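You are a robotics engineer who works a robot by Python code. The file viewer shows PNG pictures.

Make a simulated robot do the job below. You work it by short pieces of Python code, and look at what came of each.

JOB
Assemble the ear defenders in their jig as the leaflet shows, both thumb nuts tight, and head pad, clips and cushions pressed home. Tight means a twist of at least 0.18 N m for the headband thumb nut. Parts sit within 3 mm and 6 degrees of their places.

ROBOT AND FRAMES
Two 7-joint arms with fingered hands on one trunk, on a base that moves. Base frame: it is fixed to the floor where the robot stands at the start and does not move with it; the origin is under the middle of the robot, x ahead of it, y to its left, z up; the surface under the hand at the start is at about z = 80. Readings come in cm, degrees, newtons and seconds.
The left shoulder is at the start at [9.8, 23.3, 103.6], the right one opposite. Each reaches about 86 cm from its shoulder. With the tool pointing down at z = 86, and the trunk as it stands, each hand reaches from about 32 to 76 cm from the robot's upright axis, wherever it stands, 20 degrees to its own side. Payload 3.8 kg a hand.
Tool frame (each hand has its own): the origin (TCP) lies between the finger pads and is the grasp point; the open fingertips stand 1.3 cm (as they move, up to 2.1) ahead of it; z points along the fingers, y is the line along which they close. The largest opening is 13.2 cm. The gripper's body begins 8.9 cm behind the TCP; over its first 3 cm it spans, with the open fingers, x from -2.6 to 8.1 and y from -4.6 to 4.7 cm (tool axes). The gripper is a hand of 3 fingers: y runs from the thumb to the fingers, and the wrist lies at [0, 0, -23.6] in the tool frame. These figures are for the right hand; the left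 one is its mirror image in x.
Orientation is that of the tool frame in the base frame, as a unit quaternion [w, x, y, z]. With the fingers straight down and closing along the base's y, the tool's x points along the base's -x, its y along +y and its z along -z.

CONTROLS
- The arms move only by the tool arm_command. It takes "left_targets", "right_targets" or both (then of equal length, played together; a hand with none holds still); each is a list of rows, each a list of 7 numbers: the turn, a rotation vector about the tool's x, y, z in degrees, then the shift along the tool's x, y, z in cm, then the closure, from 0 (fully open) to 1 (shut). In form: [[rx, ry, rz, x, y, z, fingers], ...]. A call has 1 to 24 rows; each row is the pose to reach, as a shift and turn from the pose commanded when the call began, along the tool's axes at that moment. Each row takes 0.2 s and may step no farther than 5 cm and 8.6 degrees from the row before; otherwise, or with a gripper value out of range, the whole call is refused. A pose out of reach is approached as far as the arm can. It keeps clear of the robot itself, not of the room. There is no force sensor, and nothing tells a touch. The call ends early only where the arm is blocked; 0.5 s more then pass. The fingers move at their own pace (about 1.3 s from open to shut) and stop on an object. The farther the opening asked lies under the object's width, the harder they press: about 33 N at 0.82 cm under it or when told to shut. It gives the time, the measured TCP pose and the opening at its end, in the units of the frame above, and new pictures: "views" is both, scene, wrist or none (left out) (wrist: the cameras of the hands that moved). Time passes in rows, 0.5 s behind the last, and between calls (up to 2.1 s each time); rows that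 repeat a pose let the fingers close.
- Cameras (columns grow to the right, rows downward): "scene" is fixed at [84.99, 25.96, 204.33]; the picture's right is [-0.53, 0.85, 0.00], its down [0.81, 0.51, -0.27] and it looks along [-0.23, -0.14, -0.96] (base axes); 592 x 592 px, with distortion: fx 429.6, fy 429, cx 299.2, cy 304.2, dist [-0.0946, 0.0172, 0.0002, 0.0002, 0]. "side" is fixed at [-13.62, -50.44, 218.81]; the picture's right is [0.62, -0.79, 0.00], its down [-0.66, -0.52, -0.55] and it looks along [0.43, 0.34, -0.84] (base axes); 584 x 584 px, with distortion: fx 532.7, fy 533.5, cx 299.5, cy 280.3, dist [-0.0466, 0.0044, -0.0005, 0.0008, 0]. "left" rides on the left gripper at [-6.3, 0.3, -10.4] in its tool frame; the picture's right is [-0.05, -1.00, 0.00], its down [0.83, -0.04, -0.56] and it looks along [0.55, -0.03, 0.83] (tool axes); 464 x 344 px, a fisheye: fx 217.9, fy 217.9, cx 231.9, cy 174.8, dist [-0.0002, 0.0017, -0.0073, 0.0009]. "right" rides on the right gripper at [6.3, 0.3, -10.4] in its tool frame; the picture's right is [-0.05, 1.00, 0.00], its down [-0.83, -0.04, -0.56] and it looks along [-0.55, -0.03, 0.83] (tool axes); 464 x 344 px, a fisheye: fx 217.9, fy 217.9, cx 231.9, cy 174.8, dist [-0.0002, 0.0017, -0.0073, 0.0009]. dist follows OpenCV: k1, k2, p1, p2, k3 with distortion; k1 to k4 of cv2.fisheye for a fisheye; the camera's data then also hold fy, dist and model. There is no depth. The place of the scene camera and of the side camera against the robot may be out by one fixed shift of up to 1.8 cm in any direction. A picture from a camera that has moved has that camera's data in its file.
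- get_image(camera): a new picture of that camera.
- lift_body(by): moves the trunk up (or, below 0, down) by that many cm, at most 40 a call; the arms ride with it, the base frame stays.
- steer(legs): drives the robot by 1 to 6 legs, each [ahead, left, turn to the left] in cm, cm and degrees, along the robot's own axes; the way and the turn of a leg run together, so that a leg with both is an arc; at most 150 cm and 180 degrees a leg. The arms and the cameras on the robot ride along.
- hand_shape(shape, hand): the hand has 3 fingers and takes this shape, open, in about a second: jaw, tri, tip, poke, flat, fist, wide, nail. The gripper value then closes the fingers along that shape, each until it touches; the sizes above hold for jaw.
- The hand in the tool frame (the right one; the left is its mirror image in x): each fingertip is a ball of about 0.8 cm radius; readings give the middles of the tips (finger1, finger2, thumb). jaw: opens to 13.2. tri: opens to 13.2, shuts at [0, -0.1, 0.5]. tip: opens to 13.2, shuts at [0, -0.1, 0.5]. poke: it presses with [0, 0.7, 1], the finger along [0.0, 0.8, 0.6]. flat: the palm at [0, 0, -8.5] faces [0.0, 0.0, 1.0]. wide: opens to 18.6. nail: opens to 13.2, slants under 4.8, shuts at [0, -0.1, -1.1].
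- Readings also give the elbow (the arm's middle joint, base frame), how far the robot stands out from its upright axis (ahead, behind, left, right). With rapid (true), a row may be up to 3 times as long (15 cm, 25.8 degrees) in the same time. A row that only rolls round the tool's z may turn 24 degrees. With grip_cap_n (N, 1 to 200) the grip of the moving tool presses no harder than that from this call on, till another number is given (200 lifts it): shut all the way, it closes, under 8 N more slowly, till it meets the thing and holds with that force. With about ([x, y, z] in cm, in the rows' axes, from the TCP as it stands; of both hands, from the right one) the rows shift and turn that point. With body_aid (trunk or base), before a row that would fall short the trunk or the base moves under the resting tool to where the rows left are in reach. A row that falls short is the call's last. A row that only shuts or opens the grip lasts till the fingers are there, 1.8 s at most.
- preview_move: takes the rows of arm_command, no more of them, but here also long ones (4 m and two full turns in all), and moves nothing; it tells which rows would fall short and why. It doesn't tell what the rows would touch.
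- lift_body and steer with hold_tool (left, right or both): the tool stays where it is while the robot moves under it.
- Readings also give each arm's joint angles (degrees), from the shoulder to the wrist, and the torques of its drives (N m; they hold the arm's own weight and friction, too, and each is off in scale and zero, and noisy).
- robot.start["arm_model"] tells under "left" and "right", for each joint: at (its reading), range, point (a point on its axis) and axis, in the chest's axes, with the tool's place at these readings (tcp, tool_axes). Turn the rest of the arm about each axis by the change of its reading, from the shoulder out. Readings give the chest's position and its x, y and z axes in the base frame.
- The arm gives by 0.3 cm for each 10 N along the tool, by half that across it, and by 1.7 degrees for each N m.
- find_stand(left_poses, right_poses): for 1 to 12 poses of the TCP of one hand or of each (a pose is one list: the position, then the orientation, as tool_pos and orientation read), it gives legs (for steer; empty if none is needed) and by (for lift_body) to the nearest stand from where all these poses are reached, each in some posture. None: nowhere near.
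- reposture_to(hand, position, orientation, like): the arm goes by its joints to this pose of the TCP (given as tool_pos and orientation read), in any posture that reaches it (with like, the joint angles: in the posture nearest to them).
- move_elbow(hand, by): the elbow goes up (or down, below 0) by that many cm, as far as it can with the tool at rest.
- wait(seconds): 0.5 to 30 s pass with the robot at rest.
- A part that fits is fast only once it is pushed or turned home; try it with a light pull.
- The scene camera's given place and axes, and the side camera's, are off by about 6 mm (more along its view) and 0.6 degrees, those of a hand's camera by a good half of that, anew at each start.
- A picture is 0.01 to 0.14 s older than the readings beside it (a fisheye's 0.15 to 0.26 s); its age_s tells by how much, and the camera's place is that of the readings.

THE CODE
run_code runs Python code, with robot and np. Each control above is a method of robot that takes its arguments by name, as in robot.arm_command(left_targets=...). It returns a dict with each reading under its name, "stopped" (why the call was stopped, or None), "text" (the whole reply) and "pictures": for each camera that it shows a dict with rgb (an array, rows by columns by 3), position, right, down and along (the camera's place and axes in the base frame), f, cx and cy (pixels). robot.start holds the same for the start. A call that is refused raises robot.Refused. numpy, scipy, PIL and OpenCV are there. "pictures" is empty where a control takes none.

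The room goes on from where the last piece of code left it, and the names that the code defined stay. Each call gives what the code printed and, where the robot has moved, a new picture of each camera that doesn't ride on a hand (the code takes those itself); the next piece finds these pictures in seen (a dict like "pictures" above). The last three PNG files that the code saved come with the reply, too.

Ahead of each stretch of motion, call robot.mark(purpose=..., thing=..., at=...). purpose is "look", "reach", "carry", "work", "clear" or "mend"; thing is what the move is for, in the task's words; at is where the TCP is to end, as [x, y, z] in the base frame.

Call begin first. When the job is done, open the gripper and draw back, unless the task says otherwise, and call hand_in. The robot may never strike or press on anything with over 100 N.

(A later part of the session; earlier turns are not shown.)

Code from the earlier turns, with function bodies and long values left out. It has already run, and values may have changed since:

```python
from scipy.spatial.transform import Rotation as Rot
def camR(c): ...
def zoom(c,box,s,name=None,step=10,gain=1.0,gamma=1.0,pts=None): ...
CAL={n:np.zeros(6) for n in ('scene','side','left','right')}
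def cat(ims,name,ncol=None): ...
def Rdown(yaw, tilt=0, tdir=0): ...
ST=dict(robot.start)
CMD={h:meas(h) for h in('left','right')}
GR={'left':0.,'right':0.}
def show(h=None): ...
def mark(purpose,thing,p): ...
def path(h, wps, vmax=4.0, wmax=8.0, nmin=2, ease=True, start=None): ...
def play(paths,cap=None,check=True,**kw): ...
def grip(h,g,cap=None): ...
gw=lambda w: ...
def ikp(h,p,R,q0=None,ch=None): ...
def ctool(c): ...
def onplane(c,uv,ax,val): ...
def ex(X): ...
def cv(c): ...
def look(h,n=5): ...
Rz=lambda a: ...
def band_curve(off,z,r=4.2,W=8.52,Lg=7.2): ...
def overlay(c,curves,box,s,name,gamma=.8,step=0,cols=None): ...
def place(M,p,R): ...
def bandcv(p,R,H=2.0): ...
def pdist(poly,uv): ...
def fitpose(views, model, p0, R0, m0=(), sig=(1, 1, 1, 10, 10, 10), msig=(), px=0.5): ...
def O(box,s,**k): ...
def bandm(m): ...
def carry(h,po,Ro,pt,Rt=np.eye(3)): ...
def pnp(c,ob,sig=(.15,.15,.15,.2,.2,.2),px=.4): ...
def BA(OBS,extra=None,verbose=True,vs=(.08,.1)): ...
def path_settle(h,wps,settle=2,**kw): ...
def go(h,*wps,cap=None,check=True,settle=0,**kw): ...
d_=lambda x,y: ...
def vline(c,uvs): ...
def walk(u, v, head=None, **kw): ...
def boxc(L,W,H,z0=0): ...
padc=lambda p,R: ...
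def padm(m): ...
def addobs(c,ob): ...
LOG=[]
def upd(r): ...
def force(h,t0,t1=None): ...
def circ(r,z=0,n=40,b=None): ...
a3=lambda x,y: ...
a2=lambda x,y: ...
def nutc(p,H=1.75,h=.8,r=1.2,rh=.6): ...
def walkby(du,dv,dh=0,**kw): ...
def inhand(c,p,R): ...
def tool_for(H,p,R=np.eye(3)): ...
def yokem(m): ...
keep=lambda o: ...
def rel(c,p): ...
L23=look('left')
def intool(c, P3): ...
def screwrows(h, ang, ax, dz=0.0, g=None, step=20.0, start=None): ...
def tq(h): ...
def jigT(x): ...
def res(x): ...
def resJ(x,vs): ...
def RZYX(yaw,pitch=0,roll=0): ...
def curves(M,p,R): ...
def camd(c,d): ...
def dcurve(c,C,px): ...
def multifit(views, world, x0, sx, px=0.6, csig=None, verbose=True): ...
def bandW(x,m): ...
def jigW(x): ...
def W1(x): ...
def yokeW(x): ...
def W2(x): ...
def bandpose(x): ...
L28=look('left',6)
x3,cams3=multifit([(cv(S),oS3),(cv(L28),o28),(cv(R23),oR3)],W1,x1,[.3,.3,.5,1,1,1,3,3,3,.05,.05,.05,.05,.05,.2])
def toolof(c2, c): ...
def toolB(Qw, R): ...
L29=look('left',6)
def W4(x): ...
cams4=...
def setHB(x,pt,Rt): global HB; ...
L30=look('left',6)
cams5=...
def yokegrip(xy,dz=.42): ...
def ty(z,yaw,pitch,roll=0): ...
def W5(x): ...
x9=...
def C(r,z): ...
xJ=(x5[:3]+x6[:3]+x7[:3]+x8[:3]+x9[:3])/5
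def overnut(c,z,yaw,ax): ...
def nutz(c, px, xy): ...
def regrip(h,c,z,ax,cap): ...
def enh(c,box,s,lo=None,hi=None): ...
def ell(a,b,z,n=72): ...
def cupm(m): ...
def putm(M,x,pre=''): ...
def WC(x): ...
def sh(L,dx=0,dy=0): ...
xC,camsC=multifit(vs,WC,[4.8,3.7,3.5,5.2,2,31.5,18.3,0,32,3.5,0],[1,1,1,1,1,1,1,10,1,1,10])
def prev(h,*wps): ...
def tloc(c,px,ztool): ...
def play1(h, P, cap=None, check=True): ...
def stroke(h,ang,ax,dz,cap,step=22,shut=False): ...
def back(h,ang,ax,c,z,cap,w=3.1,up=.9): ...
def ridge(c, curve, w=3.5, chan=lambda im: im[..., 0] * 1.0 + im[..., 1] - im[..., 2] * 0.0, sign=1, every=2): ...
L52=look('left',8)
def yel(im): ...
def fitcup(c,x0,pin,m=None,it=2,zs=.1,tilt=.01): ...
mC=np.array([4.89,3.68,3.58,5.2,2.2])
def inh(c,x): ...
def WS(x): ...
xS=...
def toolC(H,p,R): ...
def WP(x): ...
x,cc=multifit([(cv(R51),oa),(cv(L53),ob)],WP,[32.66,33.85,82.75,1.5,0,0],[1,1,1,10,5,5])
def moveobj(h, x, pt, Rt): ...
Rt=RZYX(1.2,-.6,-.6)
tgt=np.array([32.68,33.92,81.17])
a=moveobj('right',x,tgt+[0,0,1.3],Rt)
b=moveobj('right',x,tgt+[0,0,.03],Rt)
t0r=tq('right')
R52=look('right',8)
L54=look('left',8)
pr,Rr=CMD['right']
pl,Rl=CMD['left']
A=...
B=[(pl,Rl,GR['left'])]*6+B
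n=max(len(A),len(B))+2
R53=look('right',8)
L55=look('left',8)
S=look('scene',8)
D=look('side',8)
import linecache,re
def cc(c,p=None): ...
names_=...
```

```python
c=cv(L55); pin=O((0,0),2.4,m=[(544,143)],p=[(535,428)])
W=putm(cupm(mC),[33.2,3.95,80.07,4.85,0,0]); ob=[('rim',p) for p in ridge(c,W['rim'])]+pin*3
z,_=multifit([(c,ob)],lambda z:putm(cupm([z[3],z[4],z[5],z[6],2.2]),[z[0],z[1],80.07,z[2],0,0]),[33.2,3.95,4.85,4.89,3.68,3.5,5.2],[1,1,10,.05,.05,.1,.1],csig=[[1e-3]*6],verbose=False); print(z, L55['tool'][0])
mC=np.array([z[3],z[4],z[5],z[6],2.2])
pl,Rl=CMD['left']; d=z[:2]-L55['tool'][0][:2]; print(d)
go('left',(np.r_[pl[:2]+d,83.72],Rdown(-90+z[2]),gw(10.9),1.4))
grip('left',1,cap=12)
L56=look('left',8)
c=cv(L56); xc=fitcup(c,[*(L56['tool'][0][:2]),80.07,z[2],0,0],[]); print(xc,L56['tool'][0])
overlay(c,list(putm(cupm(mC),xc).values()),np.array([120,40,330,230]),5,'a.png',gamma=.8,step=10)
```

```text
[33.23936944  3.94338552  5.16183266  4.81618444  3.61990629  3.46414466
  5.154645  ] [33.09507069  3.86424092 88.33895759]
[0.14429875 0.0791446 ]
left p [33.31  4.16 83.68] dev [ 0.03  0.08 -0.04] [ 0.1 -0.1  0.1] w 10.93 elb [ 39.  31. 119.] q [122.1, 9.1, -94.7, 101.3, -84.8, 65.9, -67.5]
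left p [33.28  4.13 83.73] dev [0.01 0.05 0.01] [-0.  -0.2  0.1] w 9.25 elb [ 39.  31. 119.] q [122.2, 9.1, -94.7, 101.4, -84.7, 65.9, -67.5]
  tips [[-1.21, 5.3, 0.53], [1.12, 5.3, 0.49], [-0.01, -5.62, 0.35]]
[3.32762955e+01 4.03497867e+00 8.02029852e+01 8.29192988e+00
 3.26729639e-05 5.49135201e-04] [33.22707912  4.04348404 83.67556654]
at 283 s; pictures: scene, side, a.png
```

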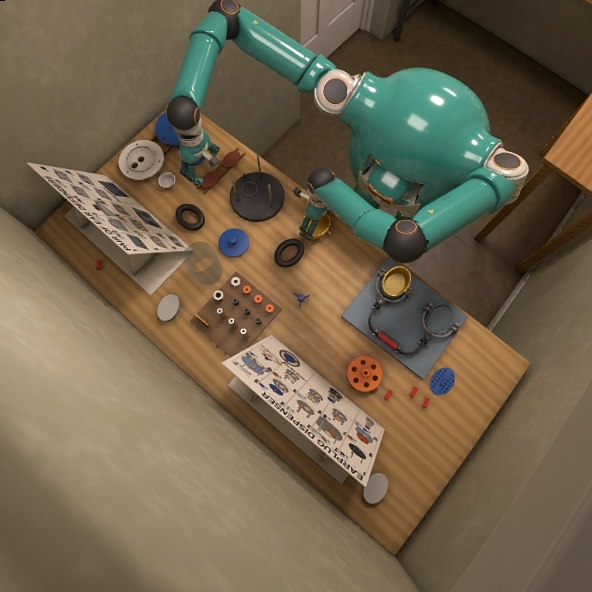

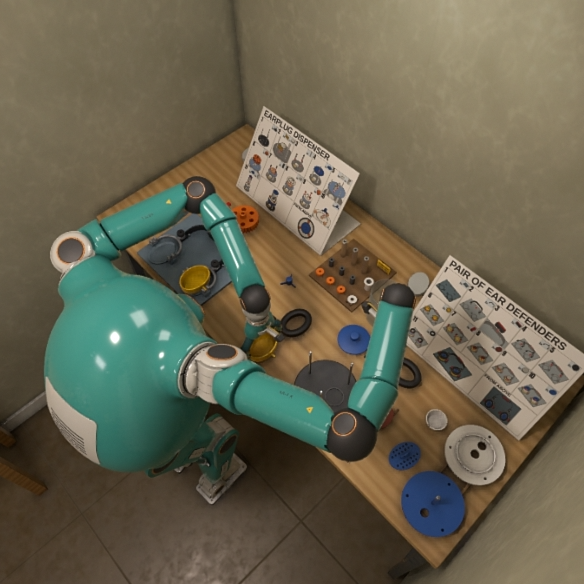

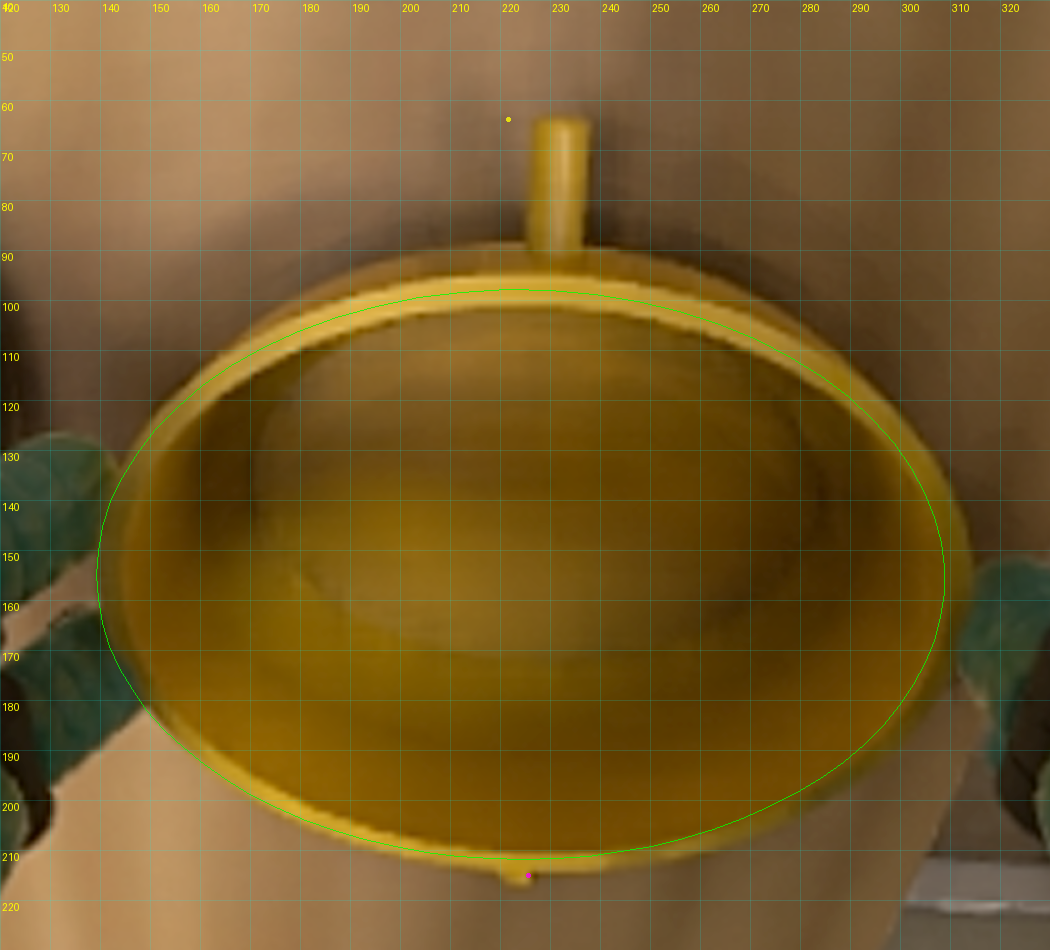

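```python
ob=O((120,40),5,m=[(560,120)],p=[(517,878)],rim=[(200,385),(300,330),(400,300),(520,289),(650,300),(760,335),(860,400),(930,480),(963,580),(940,680),(860,770),(720,840),(560,864),(420,852),(290,805),(190,740),(115,570)])
xc,_=multifit([(c,ob+ob[:2]*2)],lambda z:putm(cupm(mC),z),[33.2,4,80.07,5,0,0],[1,1,.1,10,1,1],csig=[[1e-3]*6])
HC=inh(L56,xc); print(HC[0])
pl,Rl=CMD['left']; offL=np.array([.12,.03,0])
pt_,Rt_=toolC(HC,[32.4,51.06,82.7],Rz(1.2)); pt_=pt_+offL; pt_[2]=pl[2]+(82.7-80.07); print(pt_)
mark('carry','second cup into the left yoke',np.r_[pt_[:2],84.8])
go('left',(pl+[0,0,3],Rl,1,1.5),(pl+[0,5,6],Rl,1,3),(pt_+[0,-15,3.6],Rt_,1,4),(pt_+[0,-3,3.3],Rt_,1,3.5),(pt_+[0,0,1.4],Rt_,1,1.5),(pt_,Rt_,1,.8),settle=2,cap=12)
L57=look('left',8); S=look('scene',8); D=look('side',8)
zoom(L57,(110,20,350,240),4.5,'a.png',gamma=.7,step=10)
zoom(L57,(0,0,464,344),2.4,'b.png',gamma=.7,step=0)
```

```text
left [ 0. -0. -0. -0. -0. -0.] m[0.2, -0.2] p[0.4, 0.3] rim[0.7] rim[-0.1] rim[-0.1] rim[-0.3] rim[0.4] rim[0.5] rim[0.0] rim[0.2] rim[0.6] rim[0.4] rim[-0.0] rim[0.2] rim[0.2] rim[0.5] rim[-0.1] rim[0.3] rim[-1.4] m[0.2, -0.2] p[0.4, 0.3] m[0.2, -0.2] p[0.4, 0.3]
x [33.08  4.   80.27  4.56  0.14  0.38] 
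sd [0.02 0.03 0.03 0.17 0.47 0.39]
[-0.0065987  -0.15118784  3.40995761]
[32.66177495 51.14270044 86.35      ]
left p [32.62 51.14 86.27] dev [-0.04  0.   -0.08] [ 0.2 -0.   0.2] w 8.95 elb [ 13.  70. 123.] q [105.7, 99.7, -104.5, 136.1, -92.7, 64.4, -129.3]
at 288 s; pictures: scene, side, a.png, b.png
```

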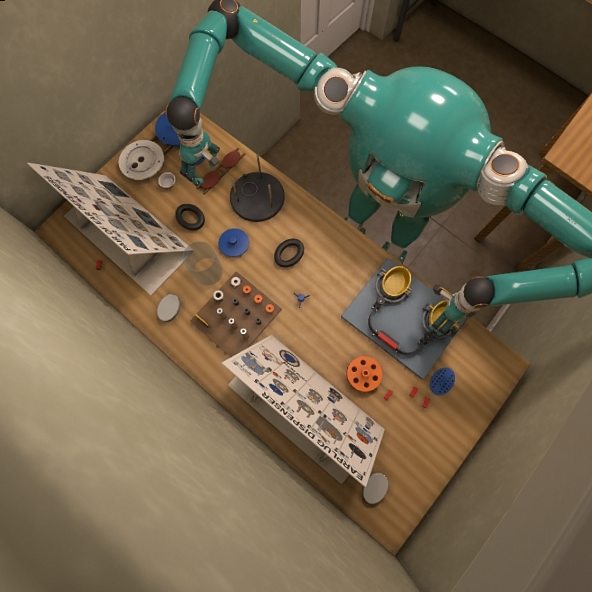

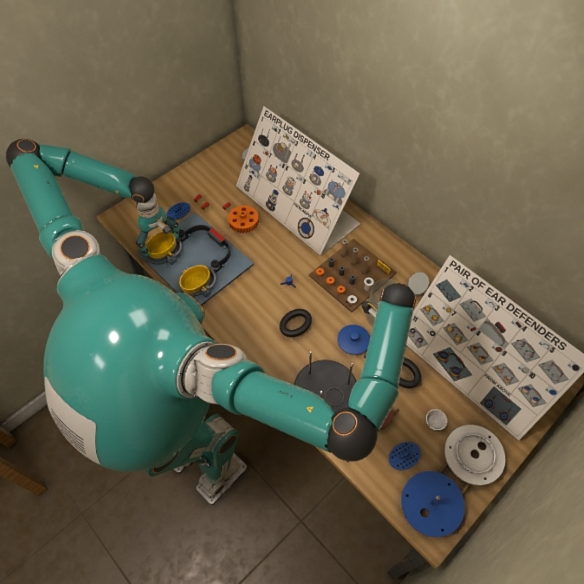

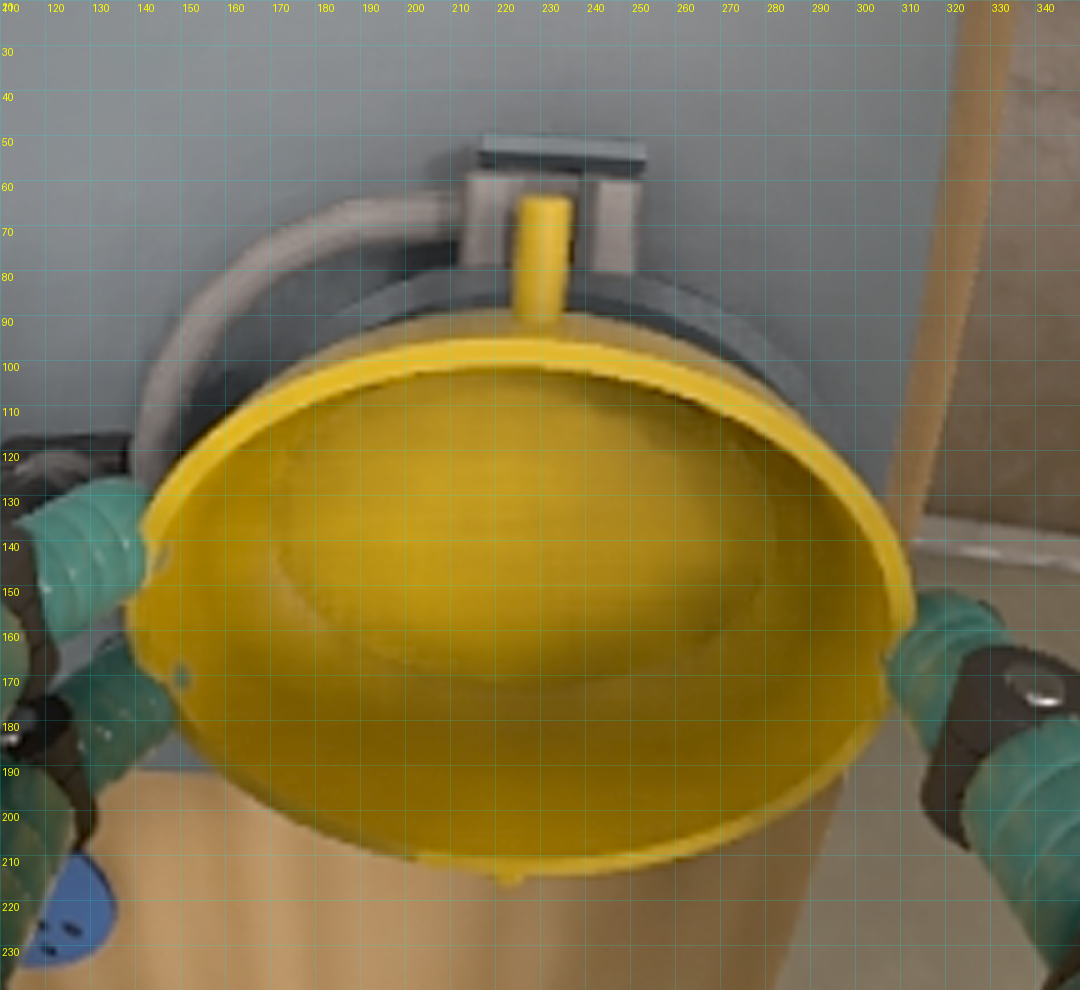

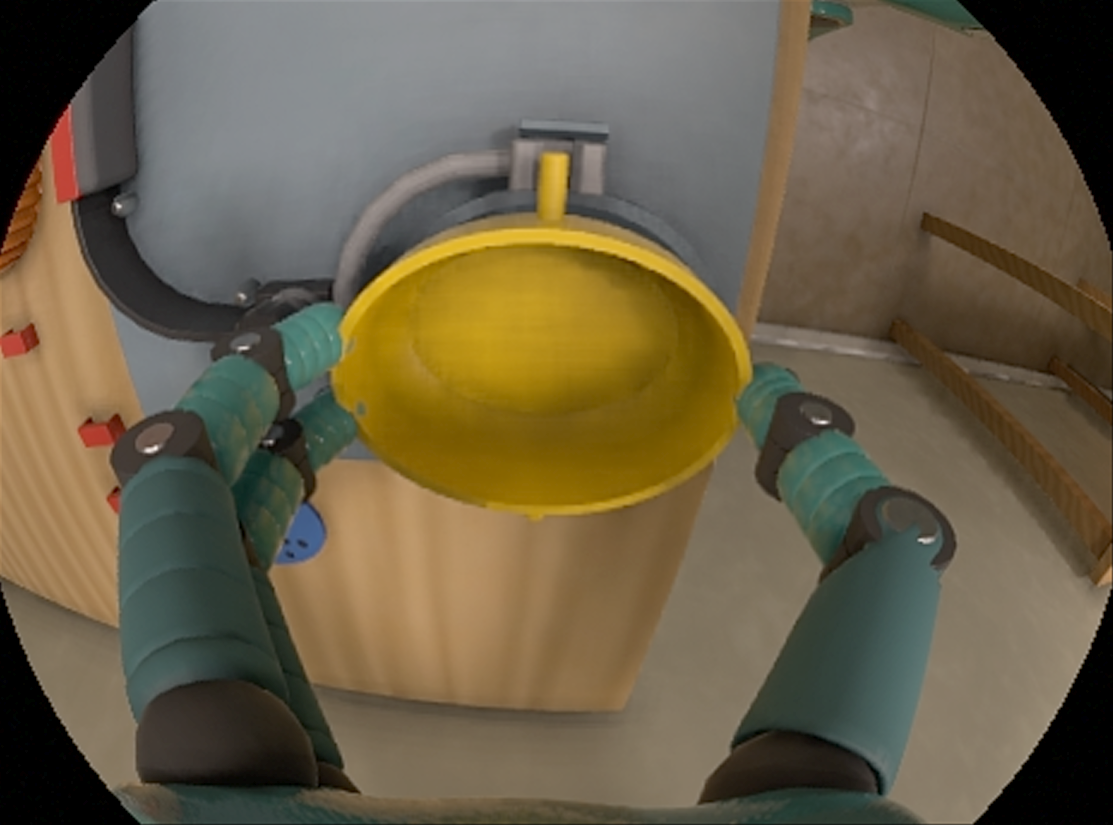

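```python
oa=O((110,20),4.5,LmA=[(485,219)],LmD=[(618,226)],m=[(546,198)],p=[(509,879)],rim=[(175,480),(260,412),(380,365),(510,351),(640,368),(760,420),(850,495),(902,600),(800,790),(680,848),(540,868),(430,858)])+O((0,0),2.4,pCLn=[(118,208)],pLi=[(241,299)],qLi=[(77,196)])
def WP(x):
    W=WS(xS); W.update(bandW(x9[3:9],x9[9:14])); W.update(putm(cupm(mC),x)); return W
x,cams_=multifit([(cv(L57),oa+oa[:4])],WP,[32.4,51.06,82.75,1.2,0,0],[1,1,.1,10,1,1])
W=WP(x); print(W['p'],W['m'],(W['LpA']+W['LpD'])/2,(W['LmA']+W['LmD'])/2, ST['left_fingertips'])
```

```text
left [-0.14 -0.12  0.08  0.   -0.12  0.02] LmA[0.9, -0.1] LmD[-0.4, -0.1] m[-0.3, 0.1] p[-0.7, 0.2] rim[1.1] rim[0.1] rim[-0.1] rim[0.0] rim[0.1] rim[-0.6] rim[-0.6] rim[0.2] rim[-0.8] rim[0.0] rim[0.4] rim[0.5] pCLn[-1.4, 0.3] pLi[-0.6, 0.1] qLi[0.6, -0.1] LmA[0.9, -0.1] LmD[-0.4, -0.1] m[-0.3, 0.1] p[-0.7, 0.2]
x [32.51 51.05 82.78  0.75  0.51 -0.48] 
sd [0.04 0.04 0.07 0.26 0.72 0.47]
[[32.45762258 56.22274401 84.93661012]] [[32.59351437 45.91471698 85.02363115]] [32.27101821 55.86064122 83.86859248] [32.4680318  46.29266935 83.86859248] [[-1.22, 5.2, 0.47], [1.14, 5.2, 0.52], [-0.01, -5.62, 0.35]]
at 288 s; pictures: none, as the robot has not moved
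```

```python
Rt=RZYX(1.2,.3,-.2); tgt=np.array([32.38,51.07,81.17])
a=moveobj('left',x,tgt+[0,0,1.3],Rt); b=moveobj('left',x,tgt+[0,0,.05],Rt); t0l=tq('left')
go('left',(*a,1,.3),(*b,1,.45),settle=2,cap=12); print(force('left',t0l).round(1))
L58=look('left',8); S=look('scene',8); D=look('side',8)
zoom(L58,(110,20,350,240),4.5,'a.png',gamma=.7,step=10)
cat([zoom(L52,(60,0,110,30),10,None,gamma=.6,step=5),zoom(L57,(0,125,60,225),6,None,gamma=.6,step=5),zoom(L29,(385,35,445,165),5,None,gamma=.6,step=5),zoom(L30,(365,15,415,55),10,None,gamma=.6,step=5),zoom(L23,(5,50,55,105),9,None,gamma=.6,step=5),zoom(L28,(380,10,440,145),4.5,None,gamma=.6,step=5)],'b.png',3)
```

```text
left p [32.58 51.13 84.86] dev [ 0.06 -0.02  0.07] [0.2 0.1 0.1] w 8.91 elb [ 14.  69. 122.] q [103.6, 98.4, -105.2, 136.1, -95.9, 62.6, -126.8]
[-0.   0.4  1.7]
at 290 s; pictures: scene, side, a.png, b.png
```

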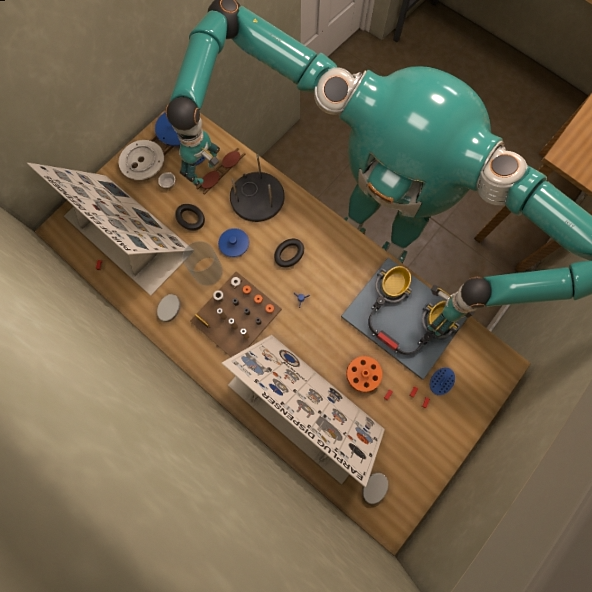

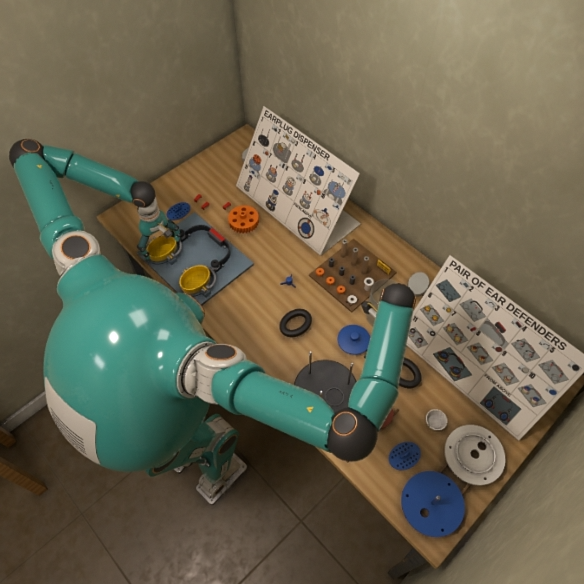

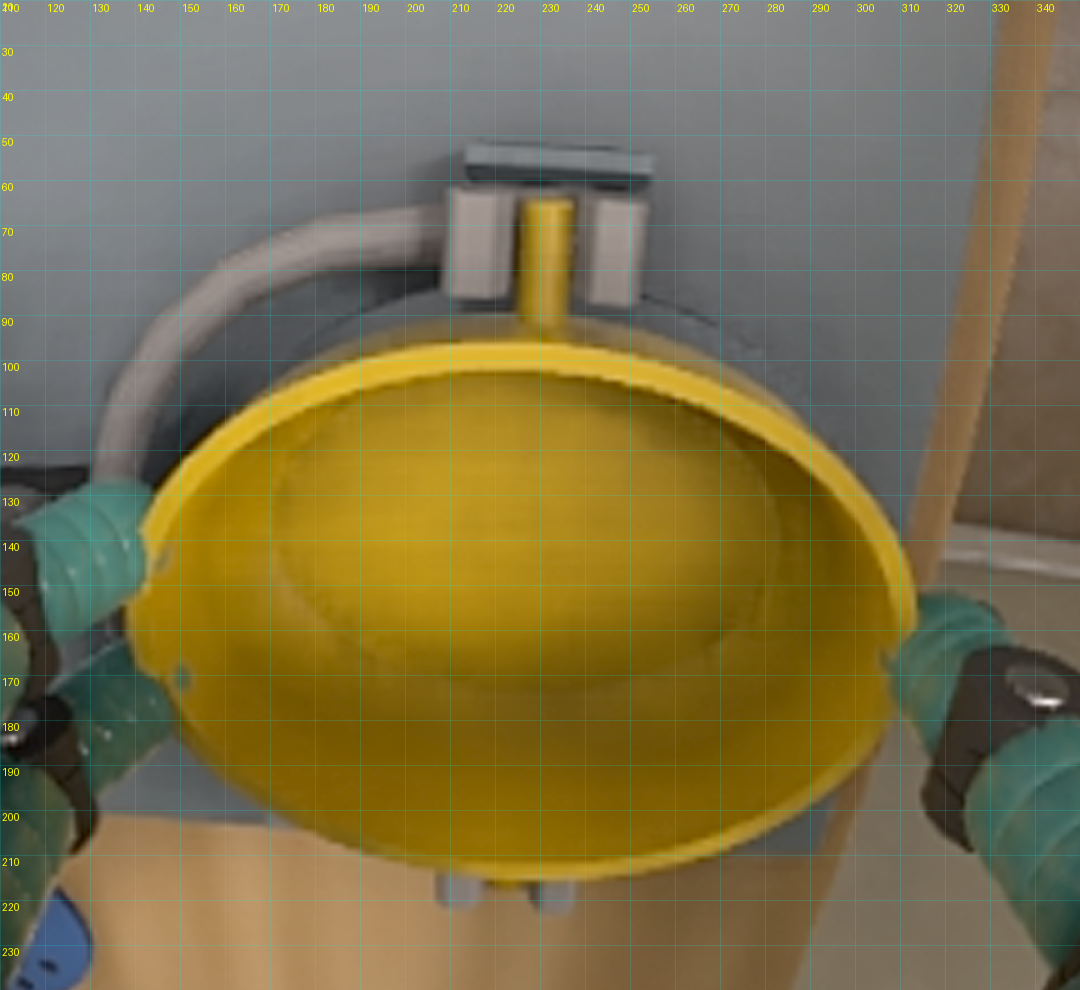

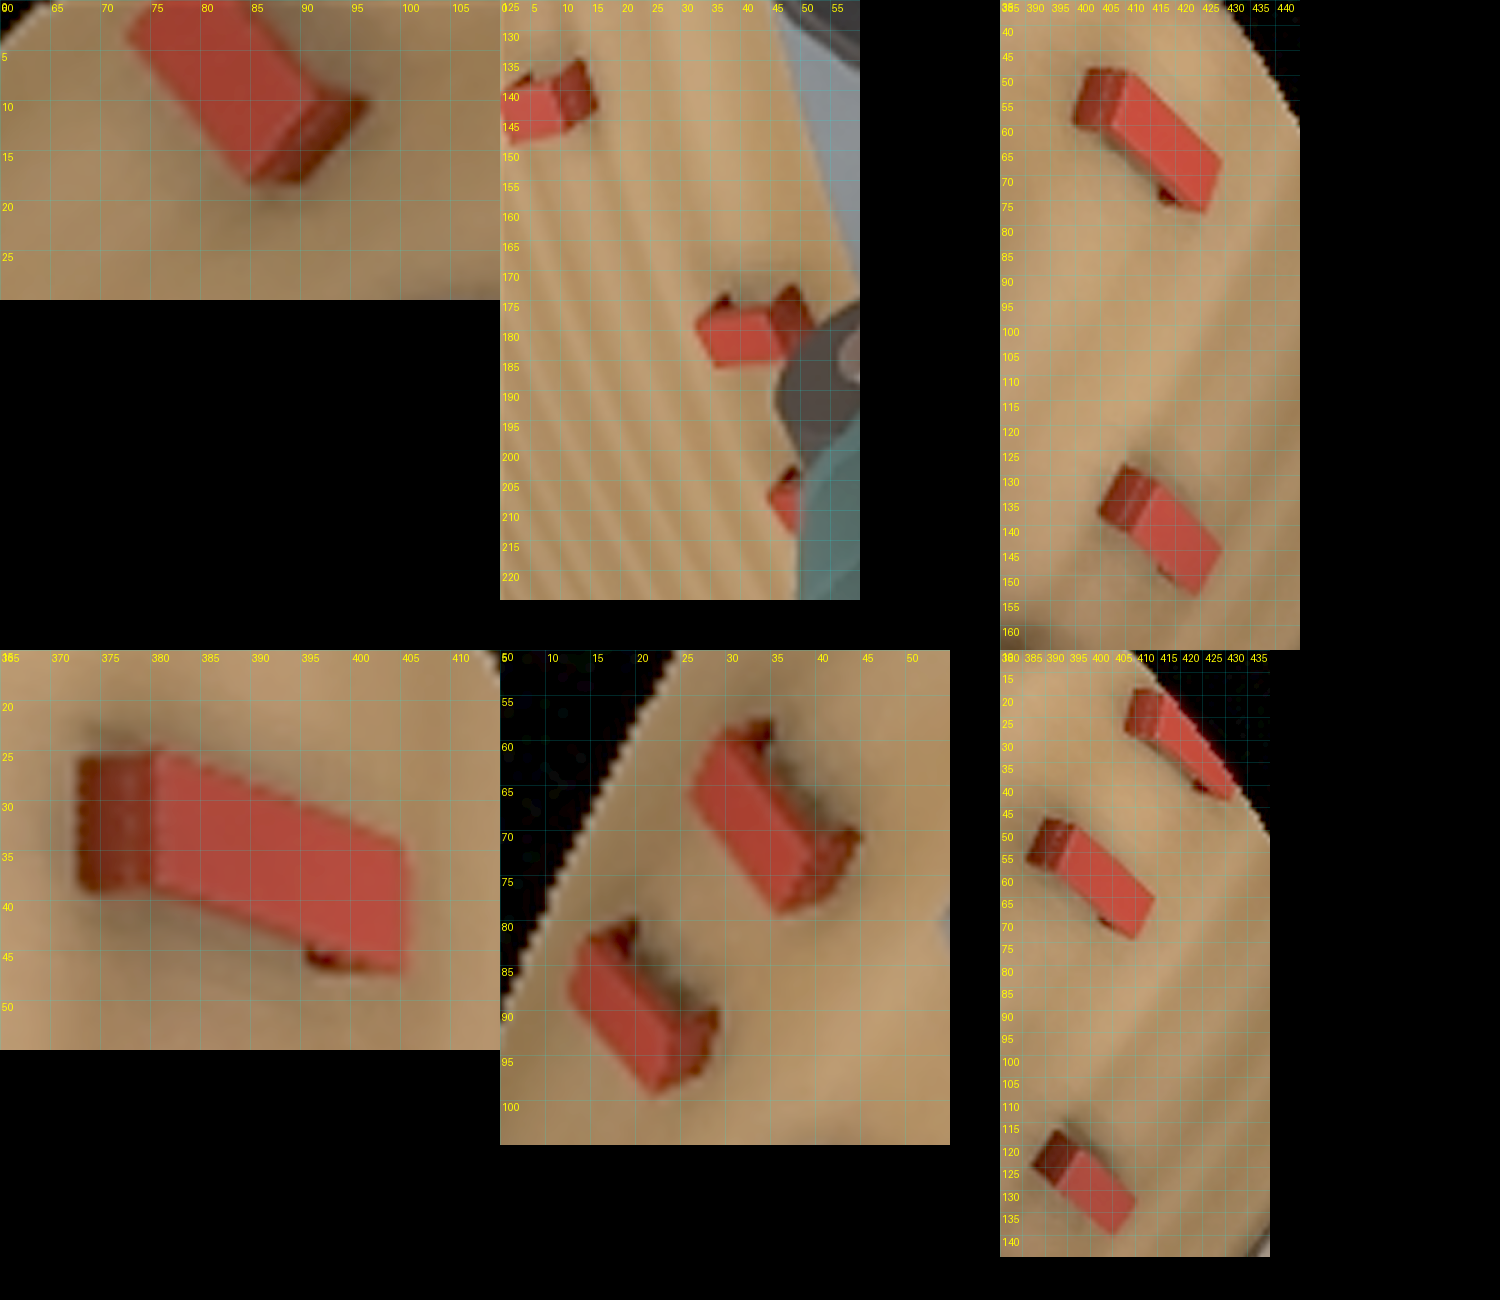

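```python
def clipm(m):
    L,Wd,H,Lb=m; M={}
    for su,a in((1,'p'),(-1,'m')):
        for sv,b in((1,'p'),(-1,'m')):
            M['t'+a+b]=[su*L/2,sv*Wd/2,H]; M['b'+a+b]=[su*Lb/2,sv*Wd/2,0]
    return M
def WK(x):
    W=jigW(xJ)
    for i,k in enumerate('ABC'): W.update(putm(clipm(x[:4]),[x[4+3*i],x[5+3*i],80.07,x[6+3*i],0,0],k))
    return W
def P_(dx,dy,**k): return {a:[(b[0]-dx,b[1]-dy)] for a,b in k.items()}
v23=O((5,50),9,**P_(0,0,Btpp=(190,142),Btpm=(225,83),Btmm=(312,207),Btmp=(278,264),Bbmm=(361,188),Bbpm=(273,70),Atpp=(67,340),Atpm=(90,286),Atmm=(175,390),Atmp=(154,444),Abmm=(220,370),Abpm=(136,269)))
v29=O((385,35),5,**P_(1000,0,Btmp=(1129,69),Btmm=(1109,128),Btpp=(1222,161),Btpm=(1205,212),Bbmp=(1091,67),Bbmm=(1072,123),Ctmp=(1156,482),Ctmm=(1131,535),Ctpp=(1222,550),Ctpm=(1197,596),Cbmp=(1124,464),Cbmm=(1097,513)))
v30=O((365,15),10,**P_(0,650,Ctmp=(158,748),Ctmm=(153,885),Ctpp=(409,843),Ctpm=(410,973),Cbmp=(78,760),Cbmm=(77,892)))
v28=O((380,10),4.5,**P_(1000,650,Atmp=(1165,691),Atmm=(1157,738),Abmp=(1131,688),Abmm=(1123,731),Btmp=(1075,823),Btmm=(1059,871),Btpp=(1156,897),Btpm=(1137,939),Ctmp=(1079,1148),Ctmm=(1056,1187),Ctpp=(1137,1200),Ctpm=(1114,1235)))
xK,_=multifit([(cv(L23),v23),(cams4[1],v29),(cams5[1],v30),(cams3[1],v28)],WK,[3,1.2,1.2,3.2,55,63,0,54.8,58.7,0,60,53.5,0],[1,1,1,1,1,1,20,1,1,20,1,1,20])
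zoom(R53,(330,50,464,320),4,'a.png',gamma=.8,step=0)
print([ (n, np.round(globals()[n]['tool'][0],0)) for n in ['R0','R1','R2','L0','L1','L2','L8','L9'] if 'tool' in globals()[n]])
```

```text
left [ 0.01 -0.01  0.01 -0.04 -0.07  0.04] Btpp[-0.1, 0.5] Btpm[-0.8, -0.1] Btmm[-0.1, -0.2] Btmp[0.3, 0.5] Bbmm[0.2, -0.1] Bbpm[-0.4, -0.2] Atpp[0.3, 0.6] Atpm[-0.4, -0.1] Atmm[0.1, -0.3] Atmp[0.5, 0.4] Abmm[0.4, -0.6] Abpm[-0.2, -0.4]
left [0.01 0.03 0.01 0.02 0.01 0.01] Btmp[0.0, 0.2] Btmm[0.6, -0.4] Btpp[-0.1, -0.0] Btpm[0.0, 0.4] Bbmp[-0.4, 0.2] Bbmm[-0.0, -0.3] Ctmp[0.5, 0.2] Ctmm[-0.1, -0.0] Ctpp[0.1, -0.4] Ctpm[-0.1, -0.1] Cbmp[-0.2, -0.0] Cbmm[-0.1, 0.2]
left [ 0.02  0.03 -0.02  0.01  0.    0.01] Ctmp[-0.4, 0.1] Ctmm[0.2, -0.1] Ctpp[-0.1, 0.2] Ctpm[-0.2, -0.1] Cbmp[0.2, 0.2] Cbmm[0.3, -0.2]
left [-0.04 -0.02  0.    0.03  0.03 -0.06] Atmp[0.3, 0.4] Atmm[-0.5, -0.6] Abmp[0.8, 0.1] Abmm[0.1, -0.3] Btmp[0.4, 0.4] Btmm[-0.6, -0.3] Btpp[-0.1, 0.0] Btpm[-0.2, 0.1] Ctmp[0.3, -0.1] Ctmm[-0.3, -0.1] Ctpp[0.2, 0.1] Ctpm[-0.2, 0.2]
x [ 2.84  1.13  1.07  2.83 54.95 62.47 15.34 54.73 57.98  9.89 60.04 52.81
  5.74] 
sd [0.04 0.02 0.05 0.08 0.1  0.11 1.53 0.09 0.09 0.76 0.11 0.08 0.64]
[('R2', array([ 40.,  19., 103.])), ('L1', array([ 41.,  49., 106.])), ('L2', array([46., 74., 90.])), ('L8', array([46., 50., 97.])), ('L9', array([55., 50., 97.]))]
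at 290 s; pictures: a.png
```

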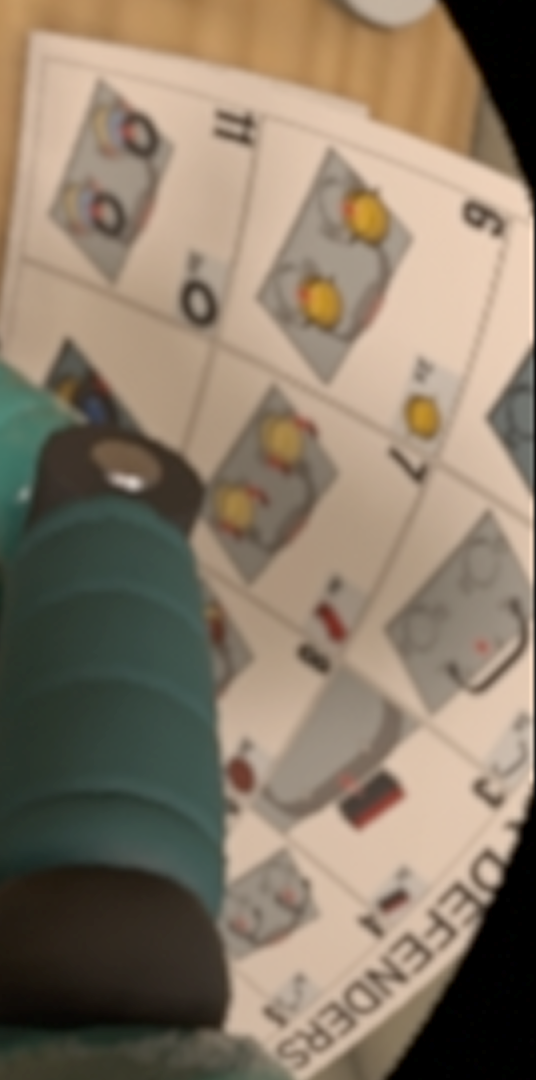

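```python
print([ (l['left_gripper_width'],l['left_fingertips']) for l in (LOG[8],LOG[9],LOG[21])])
grip('left',gw(10.0))
pl,Rl=CMD['left']
mark('reach','first clip',[54.73,57.98,81.2])
go('left',(pl+[0,0,3],Rl,None,1.3),([42,54,91],Rdown(-86),gw(12.5)),([53,57.5,90],Rdown(-80),gw(13.2)))
r=upd(robot.hand_shape(shape='tip',hand='left')); GR['left']=0; show('left'); print(ST['left_fingertips'])
go('left',([54.73,57.98,86],Rdown(-80.1),gw(4.2),1.),settle=3); print(ST['left_fingertips'])
L59=look('left',8); S=look('scene',8)
overlay(cv(L59),[v for k,v in WK(xK).items() if k[0] in 'ABC'],np.array([0,0,464,344]),2.4,'a.png')
zoom(S,(360,255,475,365),8,'b.png',gamma=.7,step=10)
```

```text
[(1.69, [[-1.19, 1.71, -1.12], [1.18, 1.71, -1.14], [0.05, -1.82, -1.15]]), (0.69, [[-1.24, 1.16, -1.15], [1.14, 1.07, -1.04], [-0.08, -1.17, -1.21]]), (1.87, [[-1.21, 1.74, -1.13], [1.16, 1.74, -1.11], [-0.03, -1.85, -1.17]])]
left p [32.52 51.1  84.73] dev [ 0.   -0.05 -0.06] [-0.2 -0.   0. ] w 10.02 elb [ 14.  69. 122.] q [103.4, 98.3, -105.3, 136.2, -96.3, 62.3, -126.6]
  tips [[-1.21, 5.81, 0.51], [1.17, 5.7, 0.68], [0.04, -6.02, 0.56]]
left p [52.88 57.44 89.95] dev [-0.12 -0.06 -0.05] [-0.2 -0.   0.2] w 13.21 elb [ 25.  65. 122.] q [110.3, 76.0, -102.7, 86.0, -73.3, 71.4, -149.7]
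left p [52.87 57.43 89.95] dev [-0.13 -0.07 -0.05] [-0.2 -0.1  0.2] w 13.21 elb [ 25.  65. 122.] q [110.3, 76.1, -102.7, 86.3, -73.4, 71.2, -149.5]
[[-1.19, 7.39, 0.51], [1.13, 7.44, 0.57], [-0.03, -7.5, 0.4]]
left p [54.63 58.02 85.84] dev [-0.1   0.04 -0.16] [-0.2 -0.1  0.1] w 4.43 elb [ 27.  64. 120.] q [105.4, 71.4, -102.4, 79.8, -73.7, 67.8, -152.0]
[[-1.24, 2.81, 0.44], [1.25, 2.77, 0.51], [0.04, -3.25, 0.36]]
at 296 s; pictures: scene, side, a.png, b.png
```

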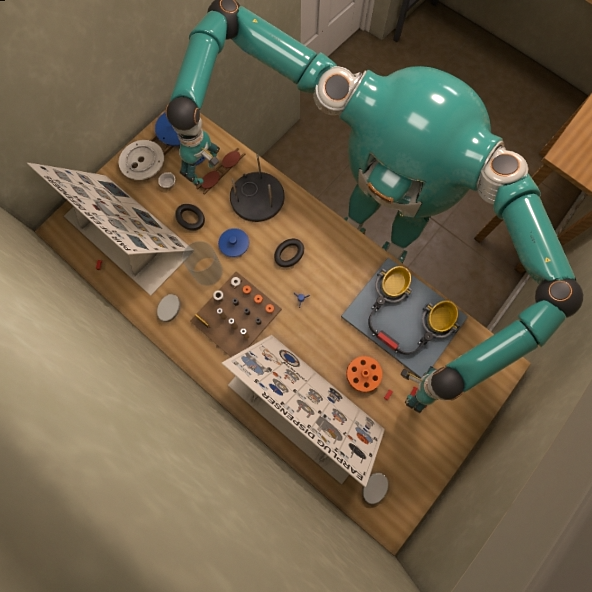

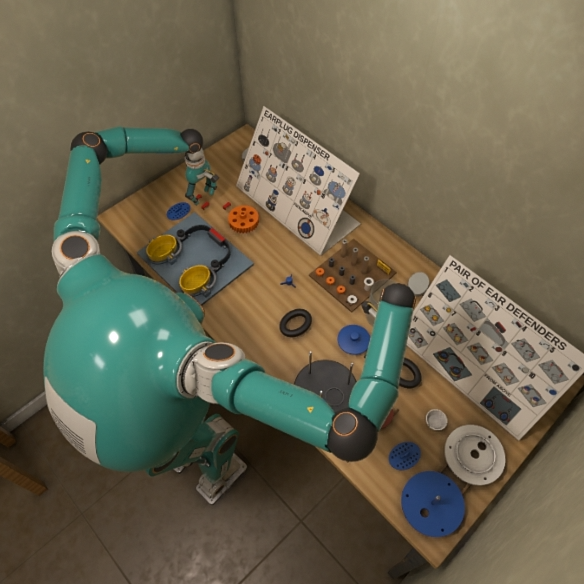

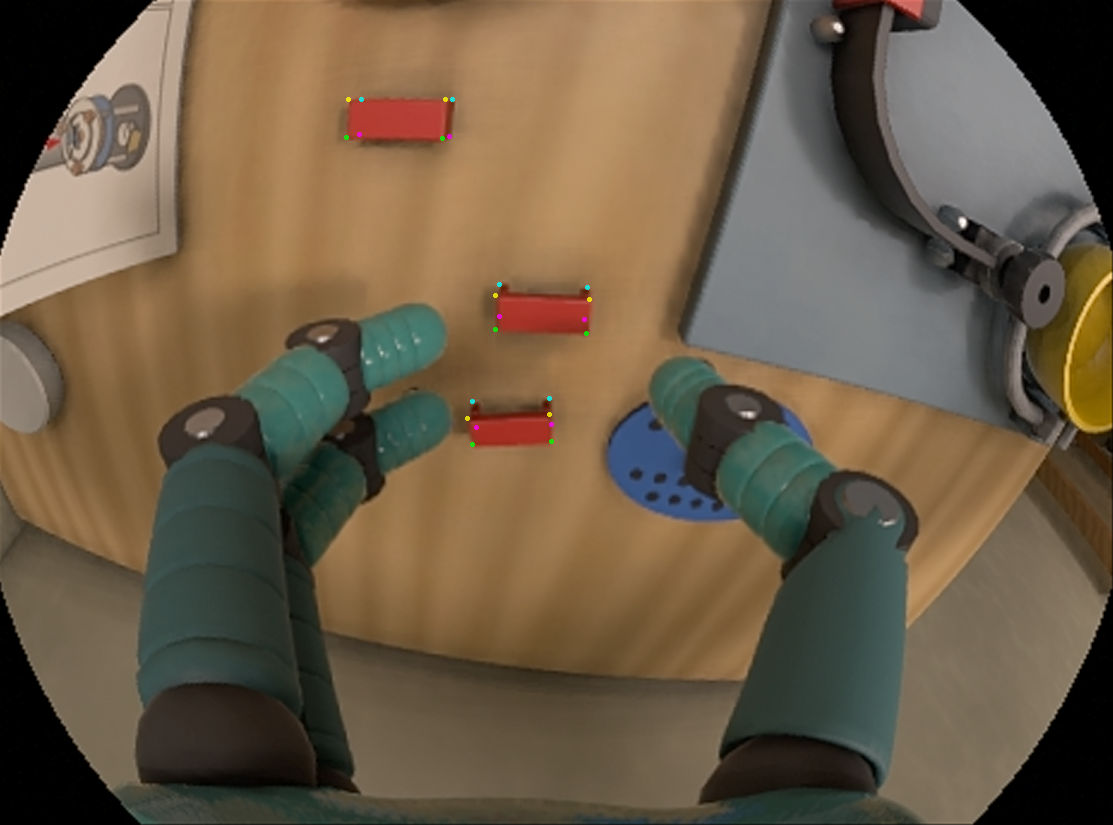

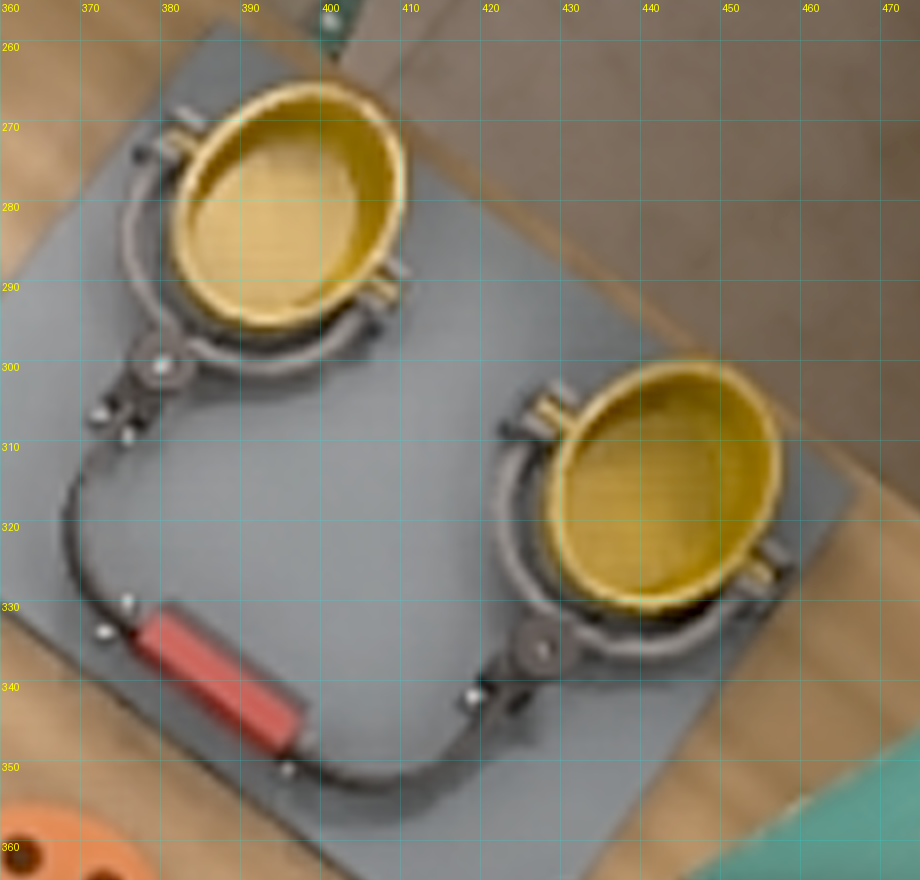

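```python
zoom(L59,(190,105,265,200),10,'a.png',gamma=.7,step=5)
ob=O((0,0),2.4,tpm=[(497,293)],tpp=[(496,330)],tmm=[(591,296)],tmp=[(588,333)])
mK=xK[:4]
def fitclip(c,ob,x0,free=False):
    s=[1,1,.5,20,15,15] if free else [1,1,.03,20,.01,.01]
    return multifit([(c,ob)],lambda z:putm(clipm(mK),z),x0,s,csig=[[1e-3]*6],verbose=False)[0]
xk=fitclip(cv(L59),ob,[54.7,58,80.07,10,0,0]); print(xk, L59['tool'][0])
DA=15.7
def clipgrip(x,side,z):
    # side: tool x of the finger that touches (+1/-1); fingers toward +u
    yaw=-90+x[3]-side*DA; R=Rdown(yaw); return np.r_[x[:2],z]-R@np.array([side*.6,-.08,0]),R
off=CMD['left'][0]-L59['tool'][0]; off[2]=0; print(off)
pg,Rg=clipgrip(xk,-1,81.5); pg=pg+off; print(pg)
go('left',(pg+[0,0,1.8],Rg,gw(3.6),1.5),(pg,Rg,gw(3.6),.7),settle=2); print(ST['left_fingertips'])
L60=look('left',8)
zoom(L60,(160,110,290,220),8,'b.png',gamma=.7,step=10)
```

```text
[ 5.47108249e+01  5.79215872e+01  8.00743097e+01  1.00663040e+01
 -8.30045637e-06  3.18043425e-05] [54.7237648  57.92820431 85.91056125]
[0.0062352  0.05179569 0.        ]
[54.52828514 58.54850371 81.5       ]
left p [54.43 58.49 81.52] dev [-0.1  -0.06  0.02] [-0.2 -0.  -0. ] w 3.6 elb [ 28.  64. 119.] q [104.4, 69.8, -107.0, 78.5, -72.7, 61.9, -137.0]
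[[-1.21, 2.61, 0.5], [1.18, 2.63, 0.45], [-0.01, -2.58, 0.37]]
at 298 s; pictures: scene, side, a.png, b.png
```

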